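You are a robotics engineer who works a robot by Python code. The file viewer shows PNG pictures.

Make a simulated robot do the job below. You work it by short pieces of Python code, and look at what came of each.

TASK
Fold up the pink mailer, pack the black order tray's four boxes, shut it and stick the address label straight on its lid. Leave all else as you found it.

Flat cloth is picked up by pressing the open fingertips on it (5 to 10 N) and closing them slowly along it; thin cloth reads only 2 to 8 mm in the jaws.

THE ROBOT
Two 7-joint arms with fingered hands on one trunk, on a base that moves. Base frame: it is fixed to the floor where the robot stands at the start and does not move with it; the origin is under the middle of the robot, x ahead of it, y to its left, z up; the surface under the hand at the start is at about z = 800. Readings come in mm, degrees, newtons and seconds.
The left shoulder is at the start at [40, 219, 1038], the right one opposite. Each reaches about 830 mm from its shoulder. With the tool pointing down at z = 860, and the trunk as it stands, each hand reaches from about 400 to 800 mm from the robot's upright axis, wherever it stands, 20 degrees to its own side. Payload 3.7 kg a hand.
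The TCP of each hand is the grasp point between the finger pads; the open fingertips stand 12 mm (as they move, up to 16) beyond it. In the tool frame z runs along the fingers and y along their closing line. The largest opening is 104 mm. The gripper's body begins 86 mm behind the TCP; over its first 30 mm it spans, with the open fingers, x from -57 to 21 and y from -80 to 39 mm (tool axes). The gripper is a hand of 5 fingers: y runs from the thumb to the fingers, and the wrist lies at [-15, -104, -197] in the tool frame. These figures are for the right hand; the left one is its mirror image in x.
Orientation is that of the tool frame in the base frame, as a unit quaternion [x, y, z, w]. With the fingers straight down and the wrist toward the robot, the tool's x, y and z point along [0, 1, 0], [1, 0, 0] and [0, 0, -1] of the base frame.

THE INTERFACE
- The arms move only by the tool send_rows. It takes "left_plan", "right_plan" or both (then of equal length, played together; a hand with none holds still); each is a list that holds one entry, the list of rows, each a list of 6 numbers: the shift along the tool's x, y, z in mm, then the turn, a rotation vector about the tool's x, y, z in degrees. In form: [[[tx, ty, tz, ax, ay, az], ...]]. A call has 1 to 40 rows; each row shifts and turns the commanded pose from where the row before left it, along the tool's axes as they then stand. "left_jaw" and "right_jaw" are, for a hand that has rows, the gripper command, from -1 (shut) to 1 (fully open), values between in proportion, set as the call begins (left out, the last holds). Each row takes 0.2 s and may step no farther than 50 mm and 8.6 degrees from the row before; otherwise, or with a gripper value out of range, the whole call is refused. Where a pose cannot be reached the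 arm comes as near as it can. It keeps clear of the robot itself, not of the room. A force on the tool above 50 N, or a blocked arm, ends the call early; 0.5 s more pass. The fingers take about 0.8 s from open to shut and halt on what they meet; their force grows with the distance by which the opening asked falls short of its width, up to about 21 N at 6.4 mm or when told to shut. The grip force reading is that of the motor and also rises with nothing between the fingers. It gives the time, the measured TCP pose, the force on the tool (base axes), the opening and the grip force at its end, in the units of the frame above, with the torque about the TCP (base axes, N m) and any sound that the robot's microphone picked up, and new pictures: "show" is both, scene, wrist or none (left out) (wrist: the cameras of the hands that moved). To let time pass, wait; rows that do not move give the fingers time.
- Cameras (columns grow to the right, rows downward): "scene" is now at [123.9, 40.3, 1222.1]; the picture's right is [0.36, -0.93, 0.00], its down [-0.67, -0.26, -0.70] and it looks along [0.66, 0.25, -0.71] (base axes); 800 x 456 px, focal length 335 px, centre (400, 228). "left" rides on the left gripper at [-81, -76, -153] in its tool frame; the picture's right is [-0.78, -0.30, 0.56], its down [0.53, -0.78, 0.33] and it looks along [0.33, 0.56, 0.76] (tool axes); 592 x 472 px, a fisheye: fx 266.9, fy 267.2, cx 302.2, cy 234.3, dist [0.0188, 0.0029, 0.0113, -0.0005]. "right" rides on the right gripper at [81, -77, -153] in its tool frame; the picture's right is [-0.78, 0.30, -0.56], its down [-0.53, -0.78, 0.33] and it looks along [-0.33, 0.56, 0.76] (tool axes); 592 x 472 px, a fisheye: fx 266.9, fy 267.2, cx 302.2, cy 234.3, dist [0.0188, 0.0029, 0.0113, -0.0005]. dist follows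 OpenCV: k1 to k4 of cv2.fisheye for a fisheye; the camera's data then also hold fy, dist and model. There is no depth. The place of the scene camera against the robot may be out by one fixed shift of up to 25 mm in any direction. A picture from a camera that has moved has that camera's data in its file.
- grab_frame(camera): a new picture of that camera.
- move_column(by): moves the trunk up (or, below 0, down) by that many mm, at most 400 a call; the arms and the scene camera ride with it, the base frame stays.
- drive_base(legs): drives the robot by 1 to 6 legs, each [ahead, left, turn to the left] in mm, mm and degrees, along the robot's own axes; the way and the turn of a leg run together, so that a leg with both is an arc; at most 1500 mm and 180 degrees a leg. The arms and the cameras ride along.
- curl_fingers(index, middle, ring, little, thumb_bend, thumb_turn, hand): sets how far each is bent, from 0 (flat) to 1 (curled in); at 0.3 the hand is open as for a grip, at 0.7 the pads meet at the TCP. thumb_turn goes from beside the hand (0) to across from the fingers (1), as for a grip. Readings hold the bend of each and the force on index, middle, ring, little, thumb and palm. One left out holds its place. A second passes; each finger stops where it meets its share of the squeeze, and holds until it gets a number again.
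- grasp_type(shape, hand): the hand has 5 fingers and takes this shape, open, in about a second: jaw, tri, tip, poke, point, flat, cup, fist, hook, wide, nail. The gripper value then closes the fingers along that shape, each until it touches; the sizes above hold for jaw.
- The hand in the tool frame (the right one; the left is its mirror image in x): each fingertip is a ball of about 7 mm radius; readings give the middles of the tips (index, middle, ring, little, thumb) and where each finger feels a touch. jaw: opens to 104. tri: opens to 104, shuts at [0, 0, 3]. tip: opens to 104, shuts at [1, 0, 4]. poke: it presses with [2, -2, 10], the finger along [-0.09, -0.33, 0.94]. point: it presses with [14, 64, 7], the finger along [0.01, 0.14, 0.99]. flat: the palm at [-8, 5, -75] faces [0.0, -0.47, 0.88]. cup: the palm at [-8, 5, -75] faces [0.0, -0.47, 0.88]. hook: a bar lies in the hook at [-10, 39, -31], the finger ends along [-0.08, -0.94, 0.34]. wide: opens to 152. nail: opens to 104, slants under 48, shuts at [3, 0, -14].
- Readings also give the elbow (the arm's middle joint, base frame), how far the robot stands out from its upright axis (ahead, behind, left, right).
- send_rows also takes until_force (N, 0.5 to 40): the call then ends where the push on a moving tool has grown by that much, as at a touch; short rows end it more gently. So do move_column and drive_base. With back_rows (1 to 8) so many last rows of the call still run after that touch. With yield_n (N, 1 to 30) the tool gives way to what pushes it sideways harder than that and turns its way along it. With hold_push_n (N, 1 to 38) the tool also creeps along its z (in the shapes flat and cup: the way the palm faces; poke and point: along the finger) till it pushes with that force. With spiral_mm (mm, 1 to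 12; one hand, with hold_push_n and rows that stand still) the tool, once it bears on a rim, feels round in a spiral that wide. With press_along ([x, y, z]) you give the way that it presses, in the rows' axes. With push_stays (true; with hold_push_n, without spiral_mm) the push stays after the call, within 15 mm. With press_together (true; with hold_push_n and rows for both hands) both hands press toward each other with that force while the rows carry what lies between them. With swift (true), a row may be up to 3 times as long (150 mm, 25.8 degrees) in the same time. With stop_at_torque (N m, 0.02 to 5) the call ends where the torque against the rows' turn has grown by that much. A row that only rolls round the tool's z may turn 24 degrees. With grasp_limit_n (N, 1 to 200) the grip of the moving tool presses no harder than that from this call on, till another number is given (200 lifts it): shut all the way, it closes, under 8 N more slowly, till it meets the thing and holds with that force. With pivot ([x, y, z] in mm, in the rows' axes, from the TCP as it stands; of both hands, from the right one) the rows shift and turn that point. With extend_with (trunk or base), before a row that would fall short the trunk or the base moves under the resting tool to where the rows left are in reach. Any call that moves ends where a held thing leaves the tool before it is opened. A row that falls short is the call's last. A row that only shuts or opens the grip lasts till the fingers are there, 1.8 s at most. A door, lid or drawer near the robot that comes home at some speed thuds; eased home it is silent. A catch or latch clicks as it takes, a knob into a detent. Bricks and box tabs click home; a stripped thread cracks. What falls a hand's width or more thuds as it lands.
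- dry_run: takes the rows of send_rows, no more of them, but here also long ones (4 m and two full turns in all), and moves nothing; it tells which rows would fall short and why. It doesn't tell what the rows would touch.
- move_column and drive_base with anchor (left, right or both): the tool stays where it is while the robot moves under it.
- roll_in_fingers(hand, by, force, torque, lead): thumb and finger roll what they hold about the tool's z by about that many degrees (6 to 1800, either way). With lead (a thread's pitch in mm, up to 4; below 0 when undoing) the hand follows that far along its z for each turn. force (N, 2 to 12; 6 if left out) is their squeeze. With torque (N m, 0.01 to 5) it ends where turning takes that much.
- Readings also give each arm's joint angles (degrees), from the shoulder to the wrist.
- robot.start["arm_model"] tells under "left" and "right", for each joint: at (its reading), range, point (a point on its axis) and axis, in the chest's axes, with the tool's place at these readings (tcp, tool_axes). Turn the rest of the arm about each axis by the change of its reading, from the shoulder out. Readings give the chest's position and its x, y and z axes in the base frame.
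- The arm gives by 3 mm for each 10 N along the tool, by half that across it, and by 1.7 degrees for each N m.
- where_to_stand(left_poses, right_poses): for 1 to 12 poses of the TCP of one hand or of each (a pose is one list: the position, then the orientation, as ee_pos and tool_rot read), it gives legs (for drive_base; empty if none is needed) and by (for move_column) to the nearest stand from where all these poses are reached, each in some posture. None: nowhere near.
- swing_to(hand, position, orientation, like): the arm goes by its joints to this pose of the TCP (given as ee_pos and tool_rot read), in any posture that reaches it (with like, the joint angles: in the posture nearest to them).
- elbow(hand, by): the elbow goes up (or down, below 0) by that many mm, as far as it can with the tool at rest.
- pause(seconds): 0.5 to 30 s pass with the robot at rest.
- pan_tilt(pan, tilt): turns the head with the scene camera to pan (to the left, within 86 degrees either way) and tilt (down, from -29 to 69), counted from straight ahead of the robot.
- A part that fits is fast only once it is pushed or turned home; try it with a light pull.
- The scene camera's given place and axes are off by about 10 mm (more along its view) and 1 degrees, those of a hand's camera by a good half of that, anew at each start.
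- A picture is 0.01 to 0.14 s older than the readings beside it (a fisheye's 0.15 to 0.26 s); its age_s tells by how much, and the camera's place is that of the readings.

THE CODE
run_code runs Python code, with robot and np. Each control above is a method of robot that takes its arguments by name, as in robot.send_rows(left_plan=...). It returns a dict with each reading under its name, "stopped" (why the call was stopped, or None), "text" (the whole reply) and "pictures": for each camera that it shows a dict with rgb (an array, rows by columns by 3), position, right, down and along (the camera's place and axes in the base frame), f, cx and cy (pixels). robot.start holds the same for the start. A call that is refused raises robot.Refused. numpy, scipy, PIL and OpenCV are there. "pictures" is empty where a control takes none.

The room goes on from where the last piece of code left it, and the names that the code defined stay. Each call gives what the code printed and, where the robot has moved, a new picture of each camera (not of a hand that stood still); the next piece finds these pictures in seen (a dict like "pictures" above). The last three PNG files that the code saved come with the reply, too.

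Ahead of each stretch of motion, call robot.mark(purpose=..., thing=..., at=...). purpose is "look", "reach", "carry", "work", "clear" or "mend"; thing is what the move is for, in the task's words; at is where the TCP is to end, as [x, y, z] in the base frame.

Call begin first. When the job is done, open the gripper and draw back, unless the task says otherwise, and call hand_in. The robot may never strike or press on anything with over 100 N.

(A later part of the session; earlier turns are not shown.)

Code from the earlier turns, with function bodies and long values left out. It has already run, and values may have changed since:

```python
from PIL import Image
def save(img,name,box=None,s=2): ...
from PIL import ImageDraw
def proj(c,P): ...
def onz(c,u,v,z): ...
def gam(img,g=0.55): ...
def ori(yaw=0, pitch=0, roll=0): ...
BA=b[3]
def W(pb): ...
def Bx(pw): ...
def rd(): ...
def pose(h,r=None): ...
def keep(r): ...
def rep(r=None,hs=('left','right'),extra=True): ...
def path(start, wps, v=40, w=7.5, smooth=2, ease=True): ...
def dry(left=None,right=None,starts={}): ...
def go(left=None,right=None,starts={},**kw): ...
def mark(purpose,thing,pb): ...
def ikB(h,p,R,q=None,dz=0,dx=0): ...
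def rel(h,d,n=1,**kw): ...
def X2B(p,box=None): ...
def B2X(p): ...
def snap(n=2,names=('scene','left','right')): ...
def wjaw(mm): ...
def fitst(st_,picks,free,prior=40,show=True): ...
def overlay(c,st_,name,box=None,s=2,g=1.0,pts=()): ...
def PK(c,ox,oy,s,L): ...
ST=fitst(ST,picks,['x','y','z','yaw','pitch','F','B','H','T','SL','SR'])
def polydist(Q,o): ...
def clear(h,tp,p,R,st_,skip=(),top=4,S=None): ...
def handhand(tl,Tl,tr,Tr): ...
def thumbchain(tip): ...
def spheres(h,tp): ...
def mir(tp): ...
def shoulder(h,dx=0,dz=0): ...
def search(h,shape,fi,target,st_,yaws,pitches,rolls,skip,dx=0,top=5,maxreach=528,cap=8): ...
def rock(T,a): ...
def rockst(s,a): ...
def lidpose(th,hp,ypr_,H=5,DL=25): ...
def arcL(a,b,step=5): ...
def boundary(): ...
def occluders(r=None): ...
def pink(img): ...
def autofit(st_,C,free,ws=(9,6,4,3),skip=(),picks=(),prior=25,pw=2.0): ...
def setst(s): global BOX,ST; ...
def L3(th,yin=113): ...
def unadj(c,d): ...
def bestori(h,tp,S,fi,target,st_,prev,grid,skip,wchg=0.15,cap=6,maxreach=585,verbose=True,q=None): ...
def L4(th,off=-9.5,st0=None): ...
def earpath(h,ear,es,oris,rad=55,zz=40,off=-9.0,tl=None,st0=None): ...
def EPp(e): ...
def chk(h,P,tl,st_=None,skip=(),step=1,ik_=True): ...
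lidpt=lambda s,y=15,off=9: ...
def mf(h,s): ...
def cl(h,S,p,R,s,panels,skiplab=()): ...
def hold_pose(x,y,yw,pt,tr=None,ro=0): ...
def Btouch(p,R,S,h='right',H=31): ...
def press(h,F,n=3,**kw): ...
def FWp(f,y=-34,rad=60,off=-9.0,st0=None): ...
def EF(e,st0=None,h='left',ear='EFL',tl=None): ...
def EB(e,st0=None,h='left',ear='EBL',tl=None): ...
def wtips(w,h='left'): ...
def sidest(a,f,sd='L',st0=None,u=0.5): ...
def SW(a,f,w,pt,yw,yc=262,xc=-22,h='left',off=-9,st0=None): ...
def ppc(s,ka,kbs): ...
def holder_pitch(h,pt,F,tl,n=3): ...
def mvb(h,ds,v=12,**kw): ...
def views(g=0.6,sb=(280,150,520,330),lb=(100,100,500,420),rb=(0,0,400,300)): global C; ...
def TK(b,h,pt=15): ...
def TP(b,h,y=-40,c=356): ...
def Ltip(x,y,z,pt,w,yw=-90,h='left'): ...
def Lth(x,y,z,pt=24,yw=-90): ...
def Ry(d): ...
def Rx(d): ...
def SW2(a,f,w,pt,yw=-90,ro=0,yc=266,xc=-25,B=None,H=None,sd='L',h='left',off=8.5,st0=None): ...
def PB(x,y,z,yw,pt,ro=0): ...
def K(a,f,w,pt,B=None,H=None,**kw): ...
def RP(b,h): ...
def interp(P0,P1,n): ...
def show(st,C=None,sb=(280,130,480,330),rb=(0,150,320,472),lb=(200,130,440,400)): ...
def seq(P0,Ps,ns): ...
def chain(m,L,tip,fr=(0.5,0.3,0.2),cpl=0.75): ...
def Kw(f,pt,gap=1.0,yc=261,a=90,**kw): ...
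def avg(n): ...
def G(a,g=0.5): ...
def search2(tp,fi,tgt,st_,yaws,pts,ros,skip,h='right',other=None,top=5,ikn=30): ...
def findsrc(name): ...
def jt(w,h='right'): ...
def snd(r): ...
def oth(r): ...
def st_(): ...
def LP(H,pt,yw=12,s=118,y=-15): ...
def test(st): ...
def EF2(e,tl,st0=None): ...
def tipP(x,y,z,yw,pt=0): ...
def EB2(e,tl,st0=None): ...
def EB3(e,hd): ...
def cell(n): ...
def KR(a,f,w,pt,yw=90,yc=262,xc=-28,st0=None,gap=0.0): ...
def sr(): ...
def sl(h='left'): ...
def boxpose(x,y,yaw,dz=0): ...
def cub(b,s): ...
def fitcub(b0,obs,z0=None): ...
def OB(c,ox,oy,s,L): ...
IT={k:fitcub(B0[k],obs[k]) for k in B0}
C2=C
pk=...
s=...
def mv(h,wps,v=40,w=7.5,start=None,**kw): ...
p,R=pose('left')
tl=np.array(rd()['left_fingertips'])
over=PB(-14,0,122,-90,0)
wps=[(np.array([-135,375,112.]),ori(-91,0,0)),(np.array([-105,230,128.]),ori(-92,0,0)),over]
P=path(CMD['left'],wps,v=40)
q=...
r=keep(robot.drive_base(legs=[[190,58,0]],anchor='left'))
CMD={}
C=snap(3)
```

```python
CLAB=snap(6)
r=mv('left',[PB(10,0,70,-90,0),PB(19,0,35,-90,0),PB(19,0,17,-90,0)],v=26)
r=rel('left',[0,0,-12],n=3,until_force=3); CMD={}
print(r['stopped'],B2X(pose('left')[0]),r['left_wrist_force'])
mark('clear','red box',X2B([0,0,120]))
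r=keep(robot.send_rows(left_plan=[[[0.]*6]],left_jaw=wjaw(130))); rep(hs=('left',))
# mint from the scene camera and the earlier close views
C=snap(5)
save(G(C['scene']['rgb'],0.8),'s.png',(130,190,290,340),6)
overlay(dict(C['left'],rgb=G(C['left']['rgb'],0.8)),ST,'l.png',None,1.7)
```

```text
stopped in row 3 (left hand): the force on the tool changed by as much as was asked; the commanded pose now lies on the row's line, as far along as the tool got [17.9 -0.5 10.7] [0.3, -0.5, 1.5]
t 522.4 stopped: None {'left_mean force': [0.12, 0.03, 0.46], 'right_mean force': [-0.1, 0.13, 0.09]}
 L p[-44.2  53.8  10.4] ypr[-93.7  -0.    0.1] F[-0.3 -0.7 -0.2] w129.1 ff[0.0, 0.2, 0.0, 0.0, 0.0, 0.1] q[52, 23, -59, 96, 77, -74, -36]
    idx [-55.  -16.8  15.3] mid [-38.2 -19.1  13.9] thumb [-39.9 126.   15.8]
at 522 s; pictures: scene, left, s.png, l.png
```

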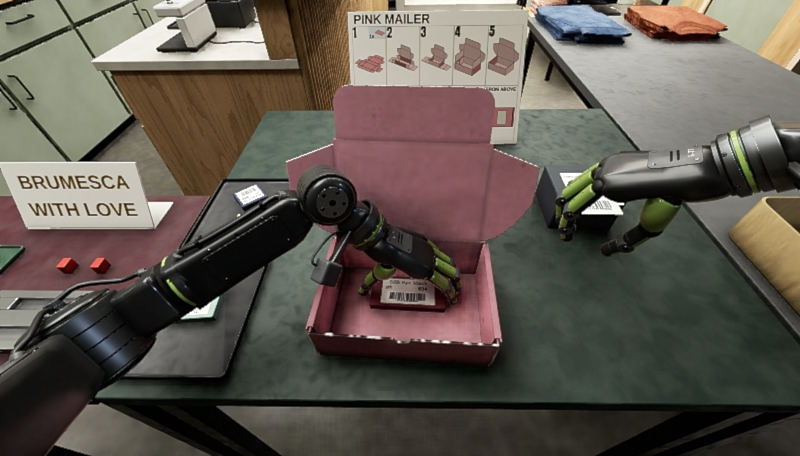

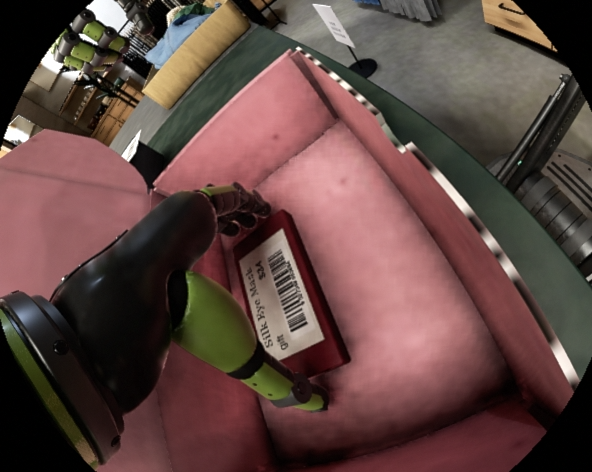

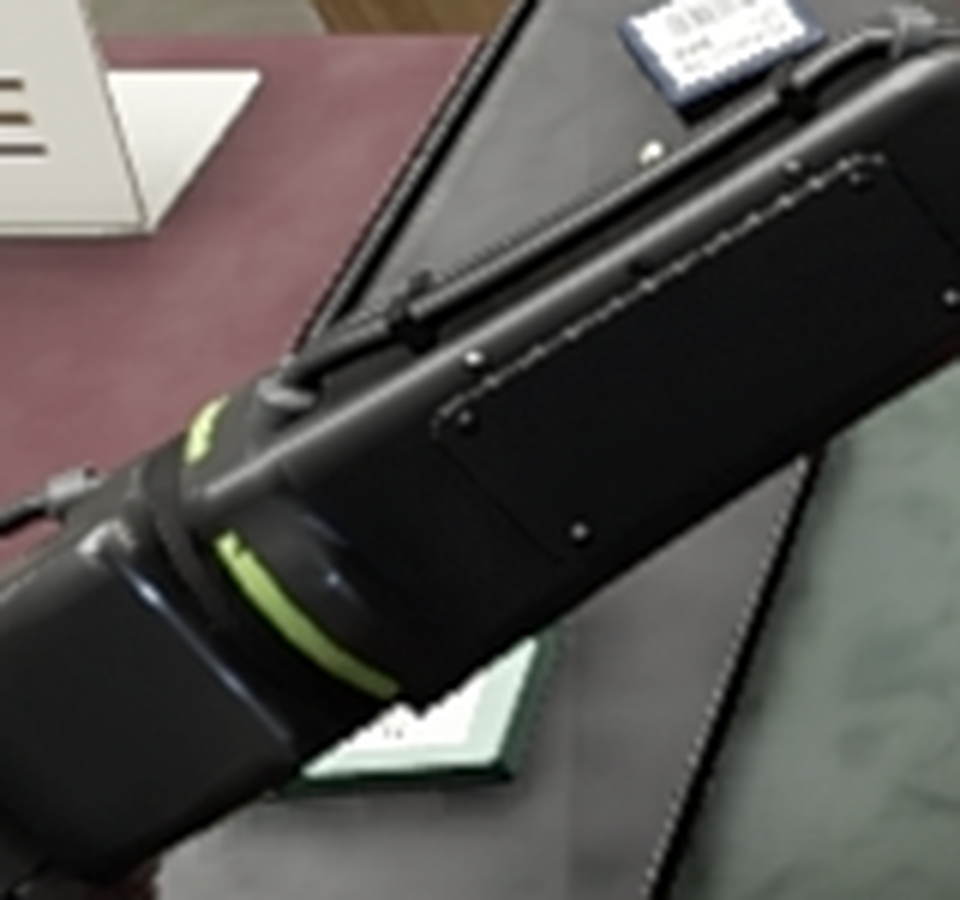

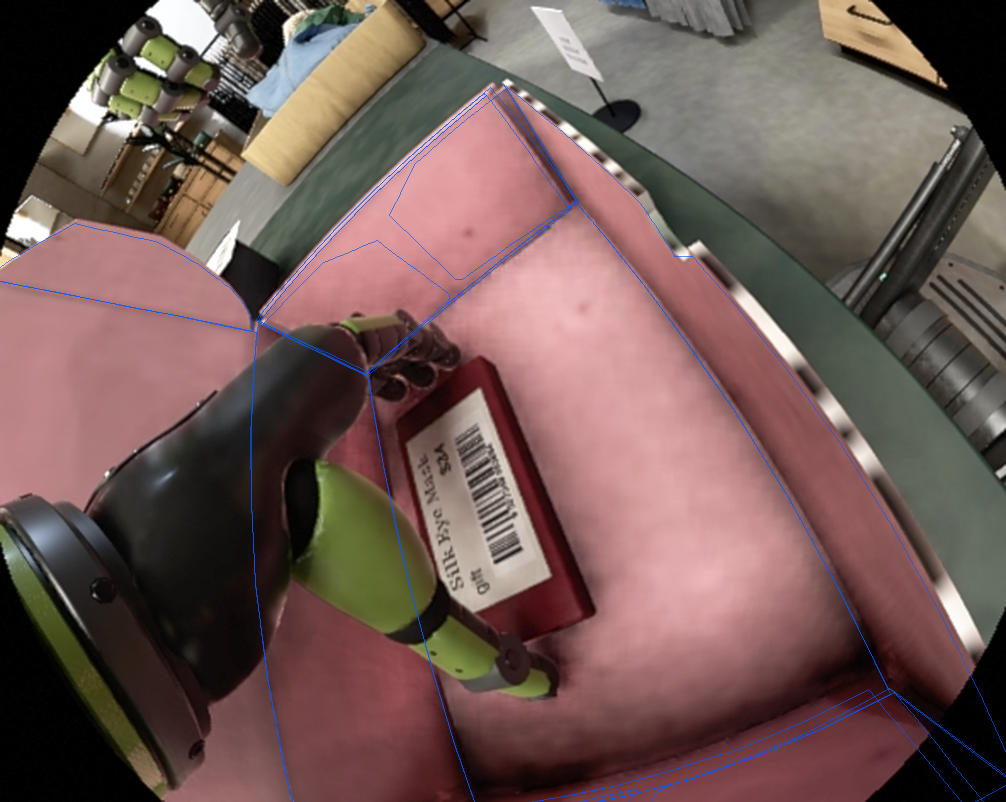

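```python
Sc=CLAB['scene']
q4=np.array([Bx(onz(Sc,u/1.5,v/1.5,799.6+18)) for u,v in[(243,440),(331,433),(320,477),(231,484)]]); print(q4[:,:2].round(1).tolist(),q4.mean(0))
Rg=ori(-85,0,0); cm=np.array([-65,400.5,0]); G0=cm+Rg@[-6,0,0]+[0,0,40]
wps=[PB(16,0,55,-90,0),PB(-6,10,118,-90,0),(np.array([-85,230,125.]),ori(-90,0,0)),(G0+[-3,-25,62],Rg),(G0,Rg)]
P=path(pose('left'),wps,v=40); q=None
for i,x in enumerate(P):
    q,tx=ikB('left',*x,q); print(x[0].round(0),clear('left',wtips(120,'left'),*x,ST,[],2),tx[:17])
mark('reach','mint box on the order tray',G0-[0,0,33])
r=mv('left',wps[:1],v=25)
r=mv('left',wps[1:],v=40,left_jaw=wjaw(100)); rep(hs=('left',)); print(r['left_fingertips'])
C=snap(4)
def cubov(c,b,name,box,s,g=1.0):
    im=Image.fromarray(gam(c['rgb'],g)).crop(box); im=im.resize((int(im.width*s),int(im.height*s)),Image.LANCZOS); D=ImageDraw.Draw(im,'RGBA')
    for bb in (b if isinstance(b,list) else [b]):
        o=[cub(bb,(i,j,1)) for i,j in((-1,-1),(-1,1),(1,1),(1,-1),(-1,-1))]; qq=np.concatenate([np.linspace(a,c_,8) for a,c_ in zip(o,o[1:])])
        D.line([tuple(x) for x in (proj(c,W(qq))-box[:2])*s],fill=(0,90,255,200),width=1)
    im.save(name)
IT['mint']=np.array([-65,400.5,5,49.5,89.5,13.5,4.5])
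cubov(C['left'],IT['mint'],'l.png',(150,150,450,460),3.2)
```

```text
[[-45.4, 455.9], [-35.8, 362.8], [-89.0, 353.5], [-97.5, 441.5]] [-66.9 403.4  18. ]
[-45.  54.  29.] [(10.8, 'B', 'l1'), (10.8, 'H', 'l1')] e   0 a  0 mar  4
[-50.  57.  66.] [(19.8, 'B', 'l3'), (19.8, 'H', 'l3')] e   0 a  0 mar  4
[-62.  63. 101.] [(39.0, 'IL', 't3'), (39.4, 'UL', 't3')] e   0 a  0 mar  4
[-70.  86. 119.] [(35.9, 'UL', 't3'), (36.3, 'IL', 't3')] e   0 a  0 mar  3
[-74. 123. 120.] [(34.5, 'UL', 't3'), (35.0, 'SL', 't3')] e   0 a  0 mar  3
[-78. 161. 122.] [(56.3, 'SL', 't3'), (56.3, 'UL', 't3')] e   0 a  0 mar  3
[-82. 199. 124.] [(52.7, 'IL', 'm3'), (52.8, 'UL', 'm3')] e   0 a  0 mar  3
[-84. 236. 123.] [(34.8, 'UL', 'm3'), (35.4, 'IL', 'm3')] e   0 a  0 mar  3
[-82. 273. 118.] [(37.6, 'UL', 'i3'), (37.9, 'SL', 'i3')] e   0 a  0 mar  3
[-79. 311. 112.] [(61.9, 'SL', 'i3'), (62.2, 'UL', 'i3')] e   0 a  0 mar  3
[-76. 348. 106.] [(70.3, 'trayboxes', 't3'), (80.1, 'DL', 'l3')] e   0 a  0 mar  3
[-74. 378.  91.] [(55.0, 'trayboxes', 't3'), (72.0, 'tray', 'm3')] e   0 a  0 mar  3
[-72. 393.  58.] [(20.5, 'trayboxes', 'm3'), (38.5, 'tray', 'm3')] e   0 a  0 mar  3
[-71. 400.  40.] [(2.9, 'trayboxes', 'm3'), (20.9, 'tray', 'm3')] e   0 a  0 mar  3
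t 527.2 stopped: None {}
 L p[-69.8 402.1  38.9] ypr[-84.9   0.   -0.1] F[0.2 0.8 1.3] w98.6 ff[0.0, 0.0, 0.0, 0.0, 0.0, 0.0] q[34, 69, -33, 96, 107, -80, -70]
    idx [-71.2 348.5  34.9] mid [-54.4 346.4  34.8] thumb [-74.9 458.6  36.6]
[[-6.1, 53.3, 4.0], [10.4, 56.9, 4.1], [27.4, 56.8, 0.4], [42.0, 53.1, -17.4], [-0.1, -56.7, 2.3]]
at 527 s; pictures: scene, left, l.png
```

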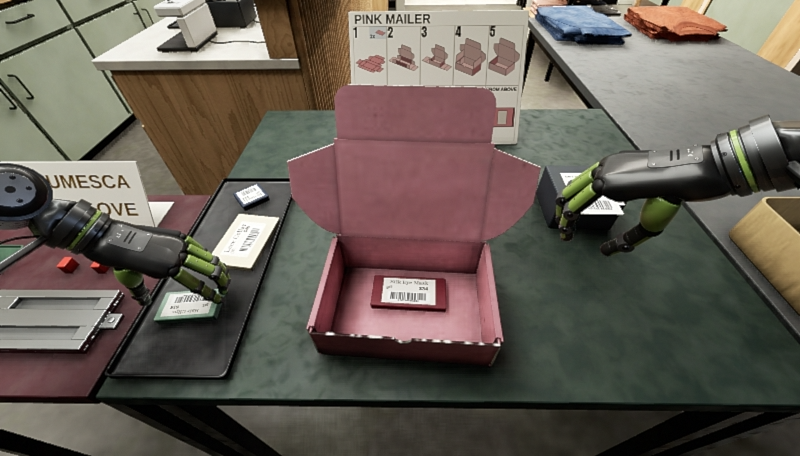

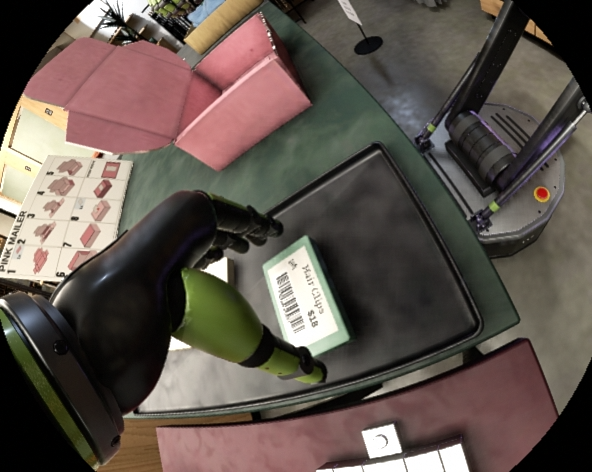

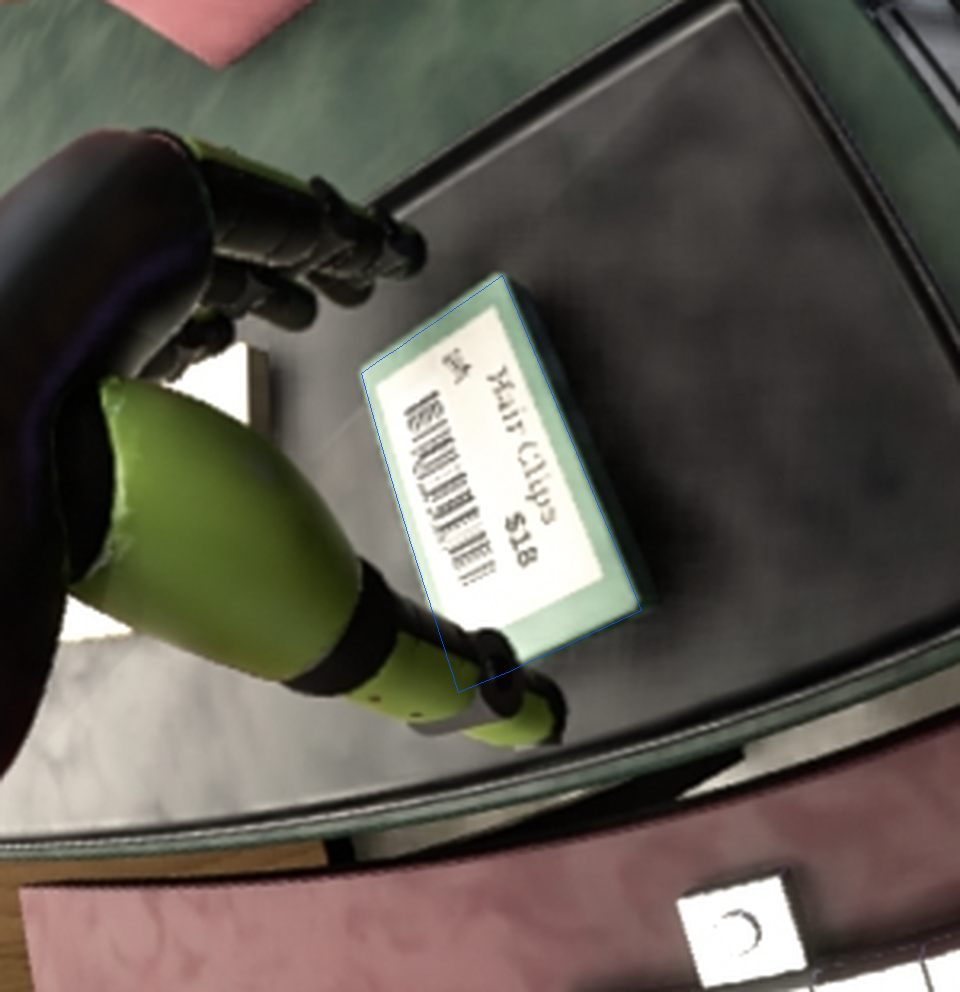

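```python
CM=C
def pick(Gp,Rg,wid,lim=14):
    r=mv('left',[(Gp,Rg)],v=10,until_force=4) if False else None
    st0=CMD.get('left') or pose('left')
    r=go(left=interp(st0,(Gp,Rg),3),starts={'left':st0},until_force=4); print(r['stopped'],pose('left')[0],r['left_finger forces'])
    ok=pose('left')[0][2]<Gp[2]+3
    CMD['left']=(Gp,Rg) if r['stopped'] is None else None
    if not ok: return False
    r=keep(robot.send_rows(left_plan=[[[0.]*6]*2],left_jaw=wjaw(wid-20),grasp_limit_n=lim)); print(r['left_grip_width'],r['left_finger forces'])
    return abs(r['left_grip_width']-wid)<7 and r['left_finger forces'][4]>4
Gp=np.array([-71,398.3,17.]); 
ok=pick(Gp,Rg,89.5); print(ok)
if ok:
    tgt=PB(-44,43,16,-90,0); mark('carry','mint box',tgt[0])
    r=mv('left',[(Gp+[0,-2,35],Rg),(np.array([-85,370,112.]),ori(-87,0,0)),(np.array([-100,230,130.]),ori(-91,0,0)),PB(-44,50,118,-90,0),PB(-44,43,70,-90,0),PB(-44,43,24,-90,0)],v=38)
    print(B2X(pose('left')[0]),r['left_grip_width'],r['left_finger forces'])
    C=snap(2); overlay(dict(C['left'],rgb=G(C['left']['rgb'],0.8)),ST,'l.png',None,1.7)
```

```text
None [-69.5 398.8  16.6] [0.0, 0.0, 0.1, 0.0, 0.2, 0.0]
88.8 [6.7, 3.7, 2.0, 0.0, 12.4, 0.0]
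True
[-43.9  44.3  25.2] 89.0 [6.8, 3.8, 1.9, 0.1, 12.5, 0.0]
at 533 s; pictures: scene, left, l.png
```

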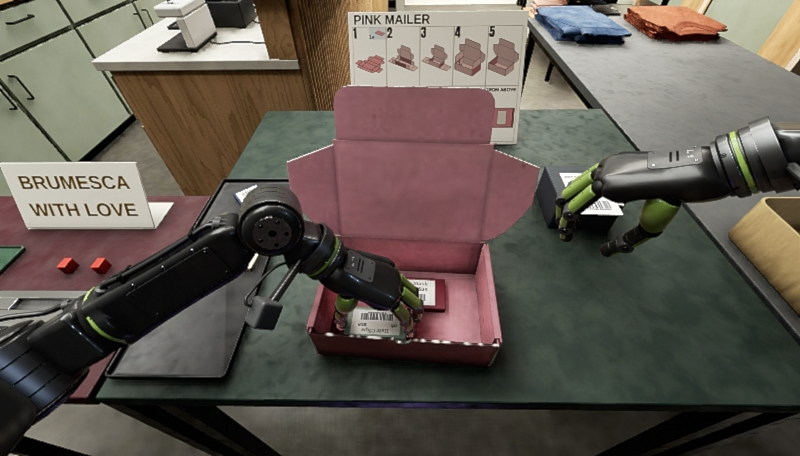

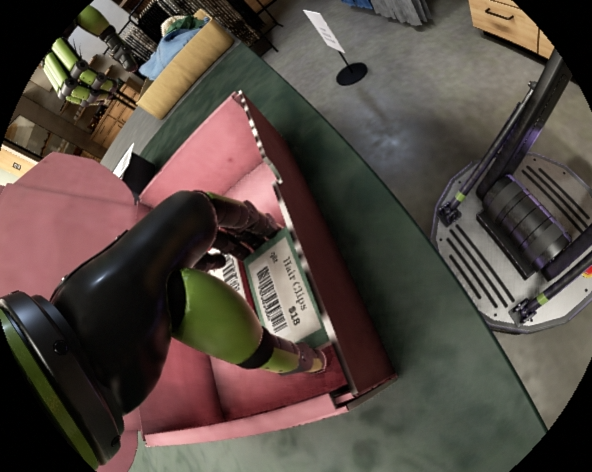

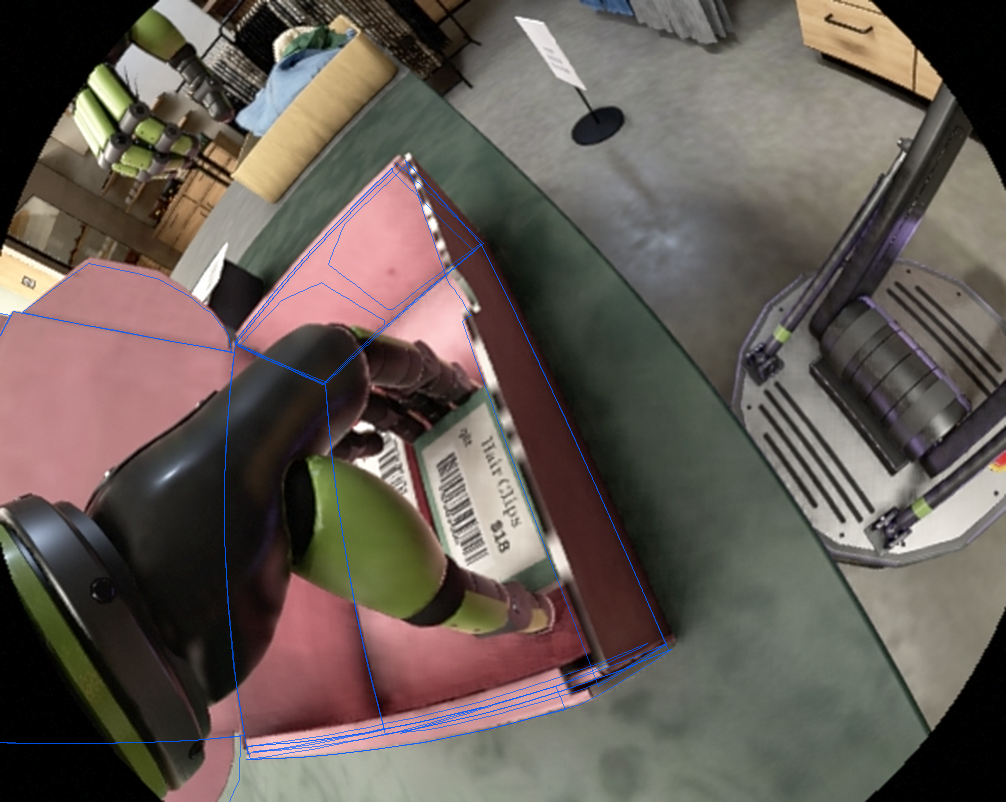

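```python
r=rel('left',[0,0,-13],n=3,until_force=3); CMD={}
print(r['stopped'],B2X(pose('left')[0]),r['left_wrist_force'])
mark('clear','mint box',X2B([-40,45,120]))
r=keep(robot.send_rows(left_plan=[[[0.]*6]],left_jaw=wjaw(99))); print(r['left_grip_width'])
save(G(CM['scene']['rgb'],0.8),'s.png',(205,170,300,275),10)
for hd,pt in [(-49,0),(-49,10),(41,0),(41,8)]:
    R=ori(hd,pt,0); print(hd,pt,ikB('left',np.array([201,389,17.]),R)[1],'|',ikB('left',np.array([201,389,50.]),R)[1][:17])
```

```text
stopped in row 3 (left hand): the force on the tool changed by as much as was asked; the commanded pose now lies on the row's line, as far along as the tool got [-41.9  44.1  15.7] [-0.5, 0.7, -0.2]
96.6
-49 0 e   5 a  0 mar   1 q[ 78.  19. -40.   3.  79. -69. -76.] elb[-130.  375.  275.] wr[139. 475. 214.] | e   0 a  0 mar   
-49 10 e   0 a  0 mar  16 q[ 69.  26. -31.  18.  84. -68. -76.] elb[-154.  412.  234.] wr[122. 502. 193.] | e   0 a  0 mar  2
41 0 e   0 a  0 mar  37 q[ 60.  26. -47.  57.  20. -78.  61.] elb[-170.  408.  190.] wr[112. 332. 214.] | e   0 a  0 mar  3
41 8 e   0 a  0 mar  37 q[ 53.  24. -39.  64.   6. -78.  62.] elb[-185.  402.  159.] wr[ 92. 315. 198.] | e   0 a  0 mar  3
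at 536 s; pictures: scene, left, s.png
```

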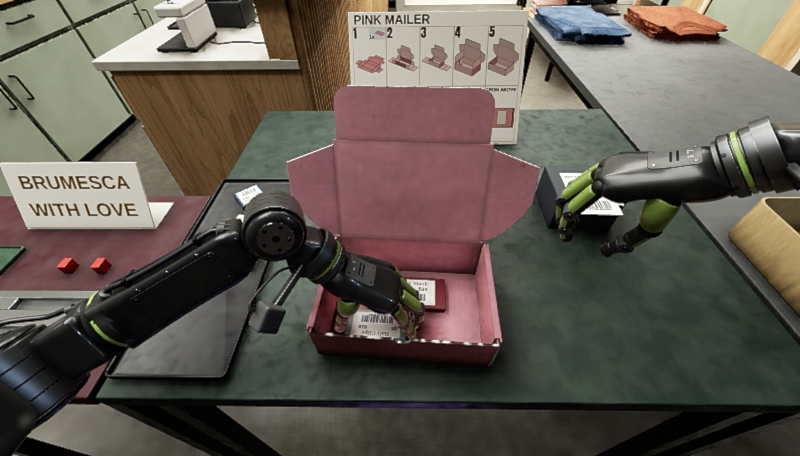

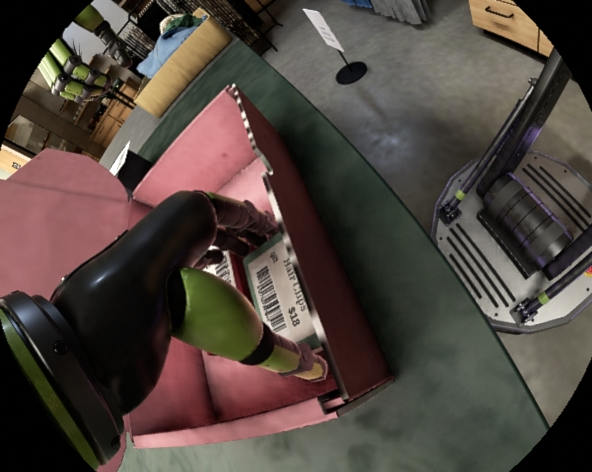

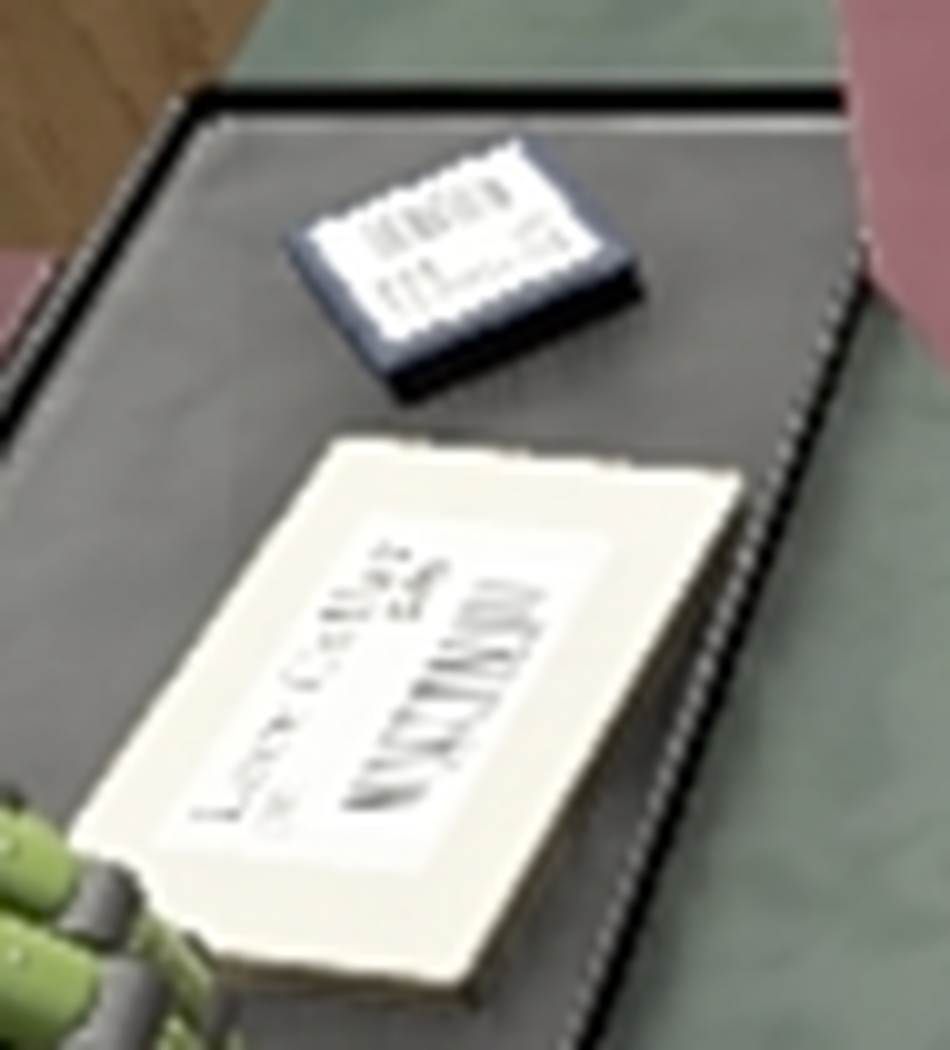

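```python
Sm=CM['scene']
def rect(c,ox,oy,s,uvs,z):
    return np.array([Bx(onz(c,ox+u/s,oy+v/s,799.6+z)) for u,v in uvs])
qb=rect(Sm,205,170,10,[(388,372),(285,243),(525,130),(633,255)],18); print(qb[:,:2].round(1).tolist(),qb.mean(0))
qc=rect(Sm,205,170,10,[(338,435),(745,475),(462,985)],17); print(qc[:,:2].round(1).tolist())
cb=qb.mean(0)*[1,1,0]; Rg=ori(41,0,0); G0=cb+Rg@[-6,0,0]+[0,0,42]
wps=[PB(-40,44,70,-90,0),PB(-36,56,120,-88,0),(np.array([-70,250,135.]),ori(-62,0,0)),(np.array([40,385,125.]),ori(-15,0,0)),(G0+[-25,0,45],ori(30,0,0)),(G0,Rg)]
P=path(pose('left'),wps,v=42,w=8); q=None
for i,x in enumerate(P):
    q,tx=ikB('left',*x,q); print(x[0].round(0),clear('left',wtips(90,'left'),*x,ST,[],2),tx[:17],tx[-45:])
dry(left=P)
```

```text
[[160.8, 392.7], [201.5, 428.8], [240.1, 389.1], [197.7, 352.6]] [200.  390.8  18. ]
[[143.1, 397.2], [131.8, 311.3], [5.3, 327.0]]
[-100.  102.   36.] [(10.3, 'IL', 't2'), (14.6, 'EFL', 't2')] e   0 a  0 mar  3 8.] elb[-209.  464.  183.] wr[-78. 205. 233.]
[-98. 104.  75.] [(9.5, 'IL', 't3'), (10.5, 'UL', 't3')] e   0 a  0 mar  3 5.] elb[-196.  470.  218.] wr[-77. 208. 273.]
[-95. 115. 111.] [(17.9, 'UL', 't3'), (18.4, 'IL', 't3')] e   0 a  0 mar  2 2.] elb[-194.  481.  245.] wr[-77. 219. 308.]
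[-89. 144. 123.] [(32.2, 'UL', 't3'), (32.7, 'SL', 't3')] e   0 a  0 mar  2 9.] elb[-212.  505.  257.] wr[-83. 249. 320.]
[-83. 179. 127.] [(50.9, 'IL', 'm3'), (51.0, 'UL', 'm3')] e   0 a  0 mar  2 6.] elb[-239.  530.  264.] wr[-91. 284. 324.]
[-76. 214. 131.] [(35.9, 'UL', 'm3'), (36.6, 'IL', 'm3')] e   0 a  0 mar  2 3.] elb[-267.  550.  270.] wr[-98. 317. 328.]
[-68. 247. 134.] [(34.3, 'DL', 'l3'), (43.6, 'UL', 'i3')] e   0 a  0 mar  2  elb[-292.  565.  276.] wr[-104.  347.  331.]
[-53. 271. 133.] [(26.5, 'DL', 'r2'), (59.4, 'SL', 'i3')] e   0 a  0 mar  2  elb[-304.  571.  278.] wr[-101.  365.  331.]
[-35. 293. 132.] [(26.1, 'DL', 'm2'), (79.9, 'SL', 'i3')] e   0 a  0 mar  2 1.] elb[-310.  574.  279.] wr[-95. 380. 329.]
[-17. 315. 130.] [(41.8, 'DL', 'i2'), (87.7, 'trayboxes', 't3')] e   0 a  0 mar  2 4.] elb[-313.  575.  280.] wr[-88. 393. 327.]
[  1. 337. 129.] [(65.4, 'DL', 'i2'), (85.3, 'trayboxes', 'm3')] e   0 a  0 mar  3 9.] elb[-314.  576.  281.] wr[-80. 405. 326.]
[ 19. 359. 127.] [(83.5, 'trayboxes', 'm3'), (94.5, 'DL', 'i1')] e   0 a  0 mar  3 5.] elb[-313.  575.  281.] wr[-70. 415. 324.]
[ 37. 379. 125.] [(81.4, 'trayboxes', 'm3'), (99.4, 'tray', 'm3')] e   0 a  0 mar  3 1.] elb[-308.  573.  280.] wr[-59. 423. 322.]
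[ 60. 385. 120.] [(76.2, 'trayboxes', 'm3'), (94.2, 'tray', 'm3')] e   0 a  0 mar  4 9.] elb[-291.  565.  277.] wr[-41. 416. 317.]
[ 83. 385. 113.] [(69.8, 'trayboxes', 'm3'), (87.8, 'tray', 'm3')] e   0 a  0 mar  4 7.] elb[-270.  553.  274.] wr[-21. 402. 310.]
[107. 386. 107.] [(63.3, 'trayboxes', 'm3'), (68.2, 'DL', 'cam')] e   0 a  0 mar  4 5.] elb[-249.  539.  273.] wr[  1. 389. 304.]
[130. 386. 100.] [(56.9, 'DL', 'cam'), (56.9, 'trayboxes', 'm3')] e   0 a  0 mar  4 2.] elb[-227.  522.  273.] wr[ 25. 375. 298.]
[154. 386.  94.] [(50.4, 'trayboxes', 'm3'), (64.2, 'DL', 'cam')] e   0 a  0 mar  4 8.] elb[-206.  502.  273.] wr[ 51. 361. 291.]
[177. 386.  84.] [(40.7, 'trayboxes', 'm3'), (58.7, 'tray', 'm3')] e   0 a  0 mar  4 3.] elb[-185.  477.  270.] wr[ 78. 348. 281.]
[195. 386.  58.] [(14.2, 'trayboxes', 'm3'), (32.2, 'tray', 'm3')] e   0 a  0 mar  4 8.] elb[-167.  449.  258.] wr[103. 335. 255.]
[204. 386.  42.] [(-1.4, 'trayboxes', 'm3'), (16.6, 'tray', 'm3')] e   0 a  0 mar  4 0.] elb[-159.  432.  249.] wr[115. 329. 239.]
dry: every row is in reach
left fingertips at the last pose, as now bent (base frame): [[797.0, 655.0, 838.0], [787.0, 669.0, 838.0], [779.0, 683.0, 842.0], [766.0, 694.0, 858.0], [701.0, 600.0, 839.0]]
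at 536 s; pictures: scene
```

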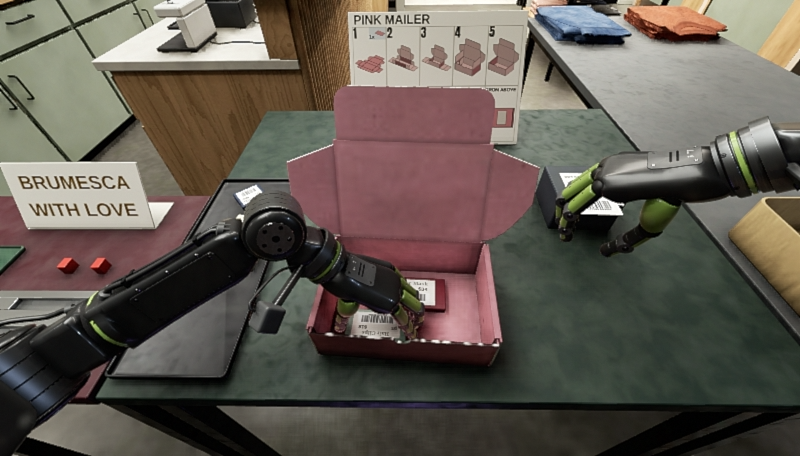

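```python
mark('reach','blue box on the order tray',G0-[0,0,25])
r=mv('left',[PB(-41,44,45,-90,0)],v=30)
r=mv('left',wps[1:],v=42,w=8,left_jaw=wjaw(68)); rep(hs=('left',))
C=snap(4); CB=C
IT['blue']=np.array([200,390.8,41.5,53.5,54.5,13.5,4.5]); IT['cream']=np.array([74.3,362,-7.3,127,86,12.5,4.5])
cubov(C['left'],[IT['blue'],IT['cream']],'l.png',(150,100,592,472),2.4)
overlay(C['scene'],ST,'s.png',(200,80,560,380),3)
```

```text
t 541.4 stopped: None {}
 L p[205.9 386.6  42.8] ypr[40.6  0.1 -0.2] F[ 0.8 -0.6  0.1] w67.7 ff[0.0, 0.0, 0.1, 0.0, 0.2, 0.0] q[63, 26, -46, 59, 21, -81, 59]
    idx [241.5 409.3  39.7] mid [230.  421.8  38.2] thumb [173.5 359.3  40.2]
at 541 s; pictures: scene, left, l.png, s.png
```

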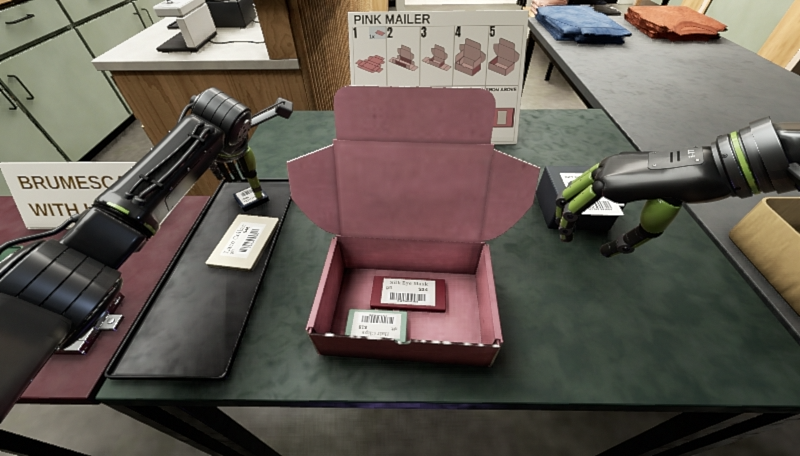

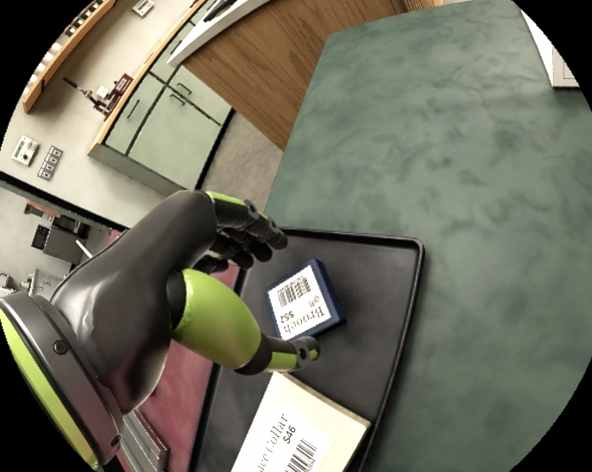

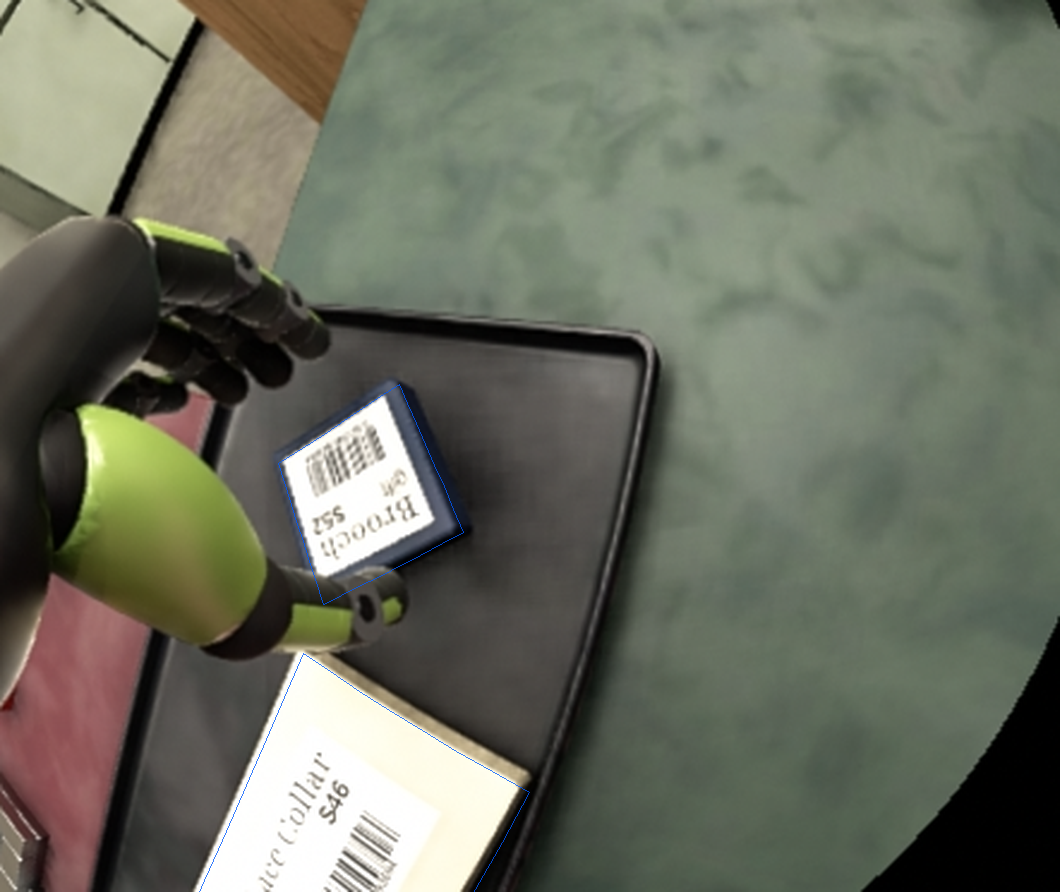

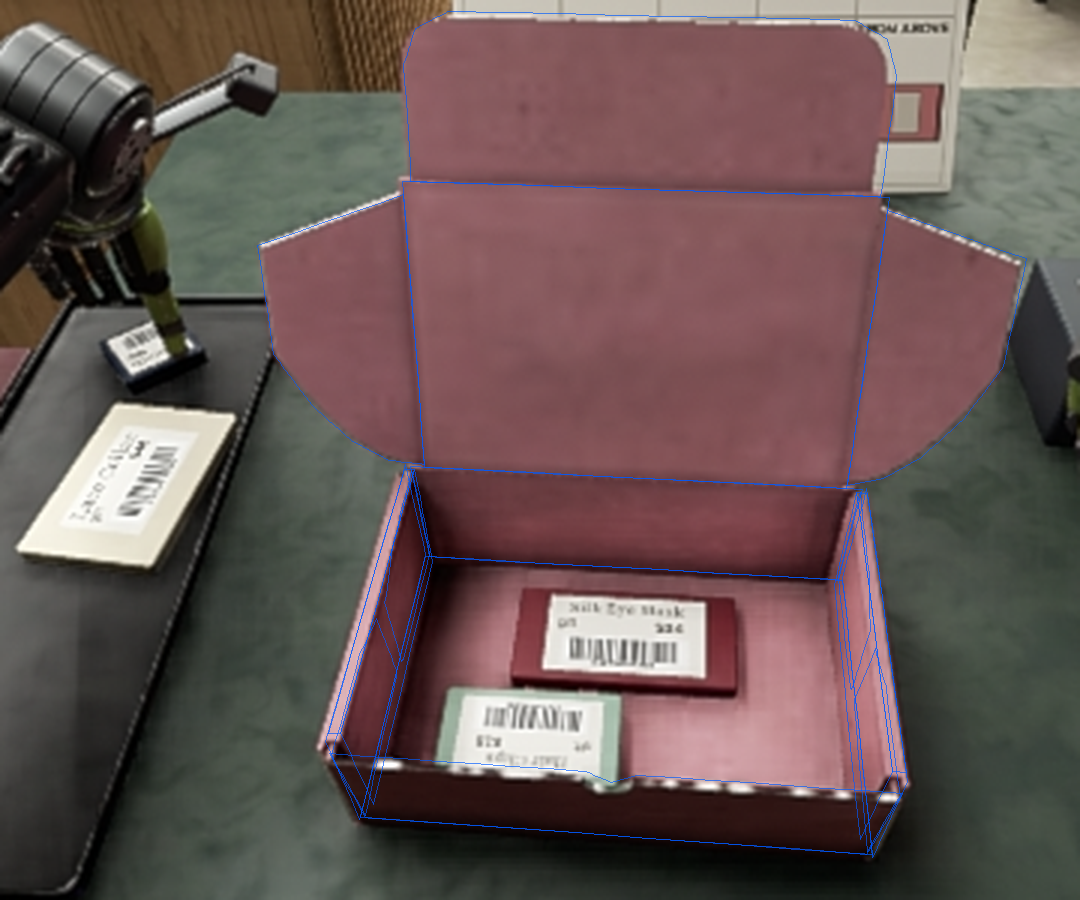

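```python
Gp=np.array([204,386.3,17.])
ok=pick(Gp,Rg,53.5); print(ok)
if ok:
    tgt=PB(-43,-53,16,-90,0); mark('carry','blue box',tgt[0])
    wps=[(Gp+[-3,0,35],Rg),(Gp+[-45,0,85],ori(28,0,0)),(np.array([40,385,128.]),ori(-15,0,0)),(np.array([-75,250,135.]),ori(-58,0,0)),PB(-43,40,130,-84,0),PB(-43,-45,112,-90,0),PB(-43,-53,70,-90,0),PB(-43,-53,24,-90,0)]
    P=path(CMD['left'] or pose('left'),wps,v=42,w=8); tR=np.array(rd()['right_fingertips'])
    print(len(P),min(clear('left',wtips(56,'left'),*x,ST,[('trayboxes',['i3','m3','r3','t3','i2','m2','r2','l3','t2']),('tray',['i3','m3','r3','t3'])],1)[0] for x in P[2:]),min(handhand(wtips(56,'left'),x,tR,pose('right')) for x in P))
    r=mv('left',wps,v=42,w=8)
    print(B2X(pose('left')[0]),r['left_grip_width'],r['left_finger forces'])
    C=snap(2); overlay(dict(C['left'],rgb=G(C['left']['rgb'],0.8)),ST,'l.png',None,1.7)
```

```text
None [205.3 385.7  16.9] [0.0, 0.3, 0.0, 0.0, 0.0, 0.1]
48.7 [7.0, 4.7, 1.8, 0.1, 13.3, 0.0]
True
23 (0.9, 'IR', 'm1') (91.8, 'palm', 'i2')
[-45.2 -54.5  21. ] 48.5 [6.9, 5.2, 2.0, 0.1, 13.6, 0.0]
at 549 s; pictures: scene, left, l.png
```

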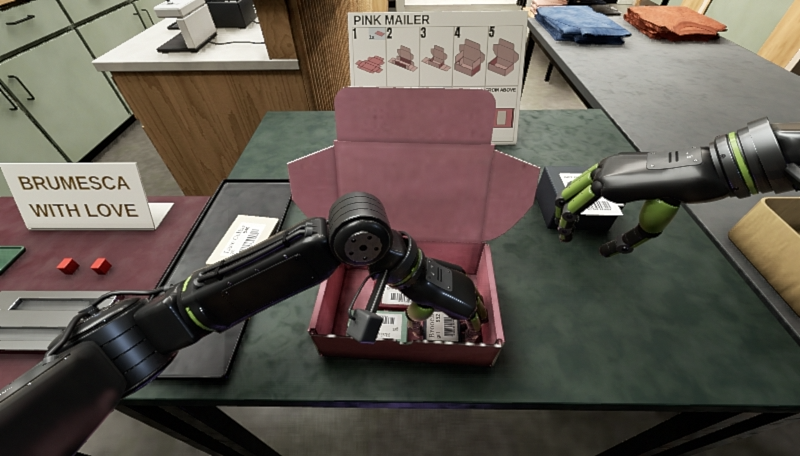

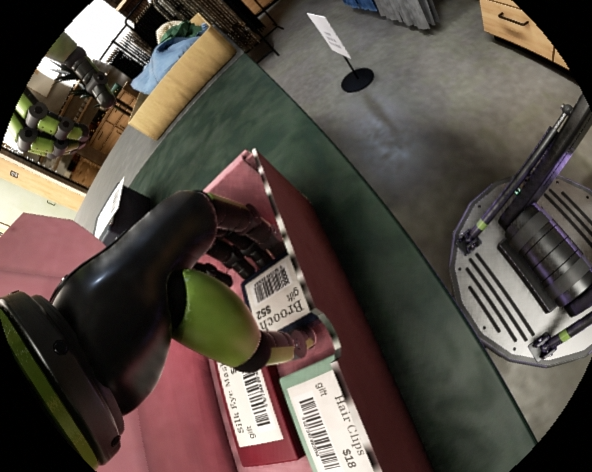

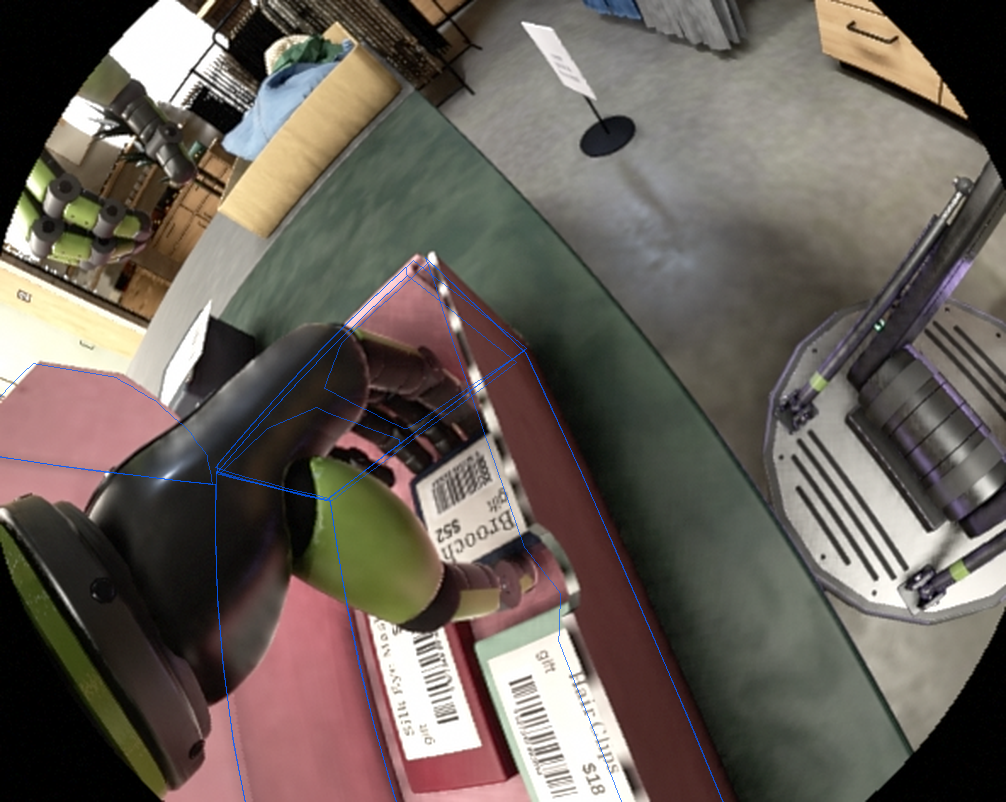

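```python
st0=CMD['left']; r=go(left=interp(st0,PB(-41,-49.5,14,-90,0),3),starts={'left':st0},until_force=3); CMD={}
print(r['stopped'],B2X(pose('left')[0]),r['left_wrist_force'])
mark('clear','blue box',X2B([-40,-45,120]))
r=keep(robot.send_rows(left_plan=[[[0.]*6]],left_jaw=wjaw(57))); print(r['left_grip_width'],r['left_finger forces'])
qc2=rect(CB['left'],150,100,2.4,[(304,652),(528,785)],17); print(qc2[:,:2].round(1).tolist())
cc=np.array([75,362,0.]); Rg=ori(-7.3,0,0); G0=cc+Rg@[-9,0,0]+[0,0,36]
wps=[PB(-40,-38,100,-90,0),PB(-38,50,130,-84,0),(np.array([-80,250,135.]),ori(-55,0,0)),(np.array([10,352,120.]),ori(-20,0,0)),(G0+[-8,0,40],Rg),(G0,Rg)]
r=mv('left',[PB(-41,-48,48,-90,0)],v=30)
P=path(CMD['left'],wps,v=42,w=8)
for i,x in enumerate(P):
    print(x[0].round(0),clear('left',wtips(min(57+35*(i+0.5),138),'left'),*x,ST,[],2))
```

```text
stopped in row 3 (left hand): the force on the tool changed by as much as was asked; the commanded pose now lies on the row's line, as far along as the tool got [-42.9 -50.5  16.2] [-0.1, -0.3, 0.8]
56.9 [0.2, 0.4, 0.1, 0.0, 0.0, 0.1]
[[143.3, 396.5], [133.7, 312.5]]
[-105.   14.   68.] [(9.1, 'IR', 'm2'), (10.4, 'UR', 'm2')]
[-104.   30.  101.] [(24.2, 'IR', 'm3'), (24.5, 'UR', 'm3')]
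[-100.   66.  116.] [(45.1, 'UL', 't3'), (45.2, 'IL', 't3')]
[-97. 104. 128.] [(45.6, 'UL', 't3'), (46.5, 'IL', 't3')]
[-93. 139. 131.] [(58.0, 'UL', 't3'), (58.3, 'SL', 't3')]
[-89. 173. 132.] [(63.2, 'H', 'l3'), (78.4, 'SL', 't3')]
[-85. 207. 133.] [(55.4, 'H', 'l3'), (55.7, 'DL', 'l3')]
[-80. 240. 134.] [(38.3, 'DL', 'l3'), (51.8, 'UL', 'i3')]
[-65. 267. 133.] [(15.6, 'DL', 'l3'), (56.8, 'UL', 'i3')]
[-45. 289. 129.] [(12.7, 'DL', 'm2'), (72.5, 'H', 'i3')]
[-25. 312. 126.] [(28.0, 'DL', 'i2'), (95.2, 'H', 'i3')]
[ -5. 335. 123.] [(60.8, 'DL', 'i2'), (92.2, 'trayboxes', 'm3')]
[ 18. 351. 113.] [(81.4, 'trayboxes', 'm3'), (89.3, 'DL', 'i1')]
[ 50. 353.  89.] [(57.4, 'trayboxes', 'm3'), (75.4, 'tray', 'm3')]
[ 70. 353.  56.] [(24.7, 'trayboxes', 'm3'), (42.7, 'tray', 'm3')]
[ 74. 353.  36.] [(4.7, 'trayboxes', 'm3'), (22.7, 'tray', 'm3')]
at 552 s; pictures: scene, left
```

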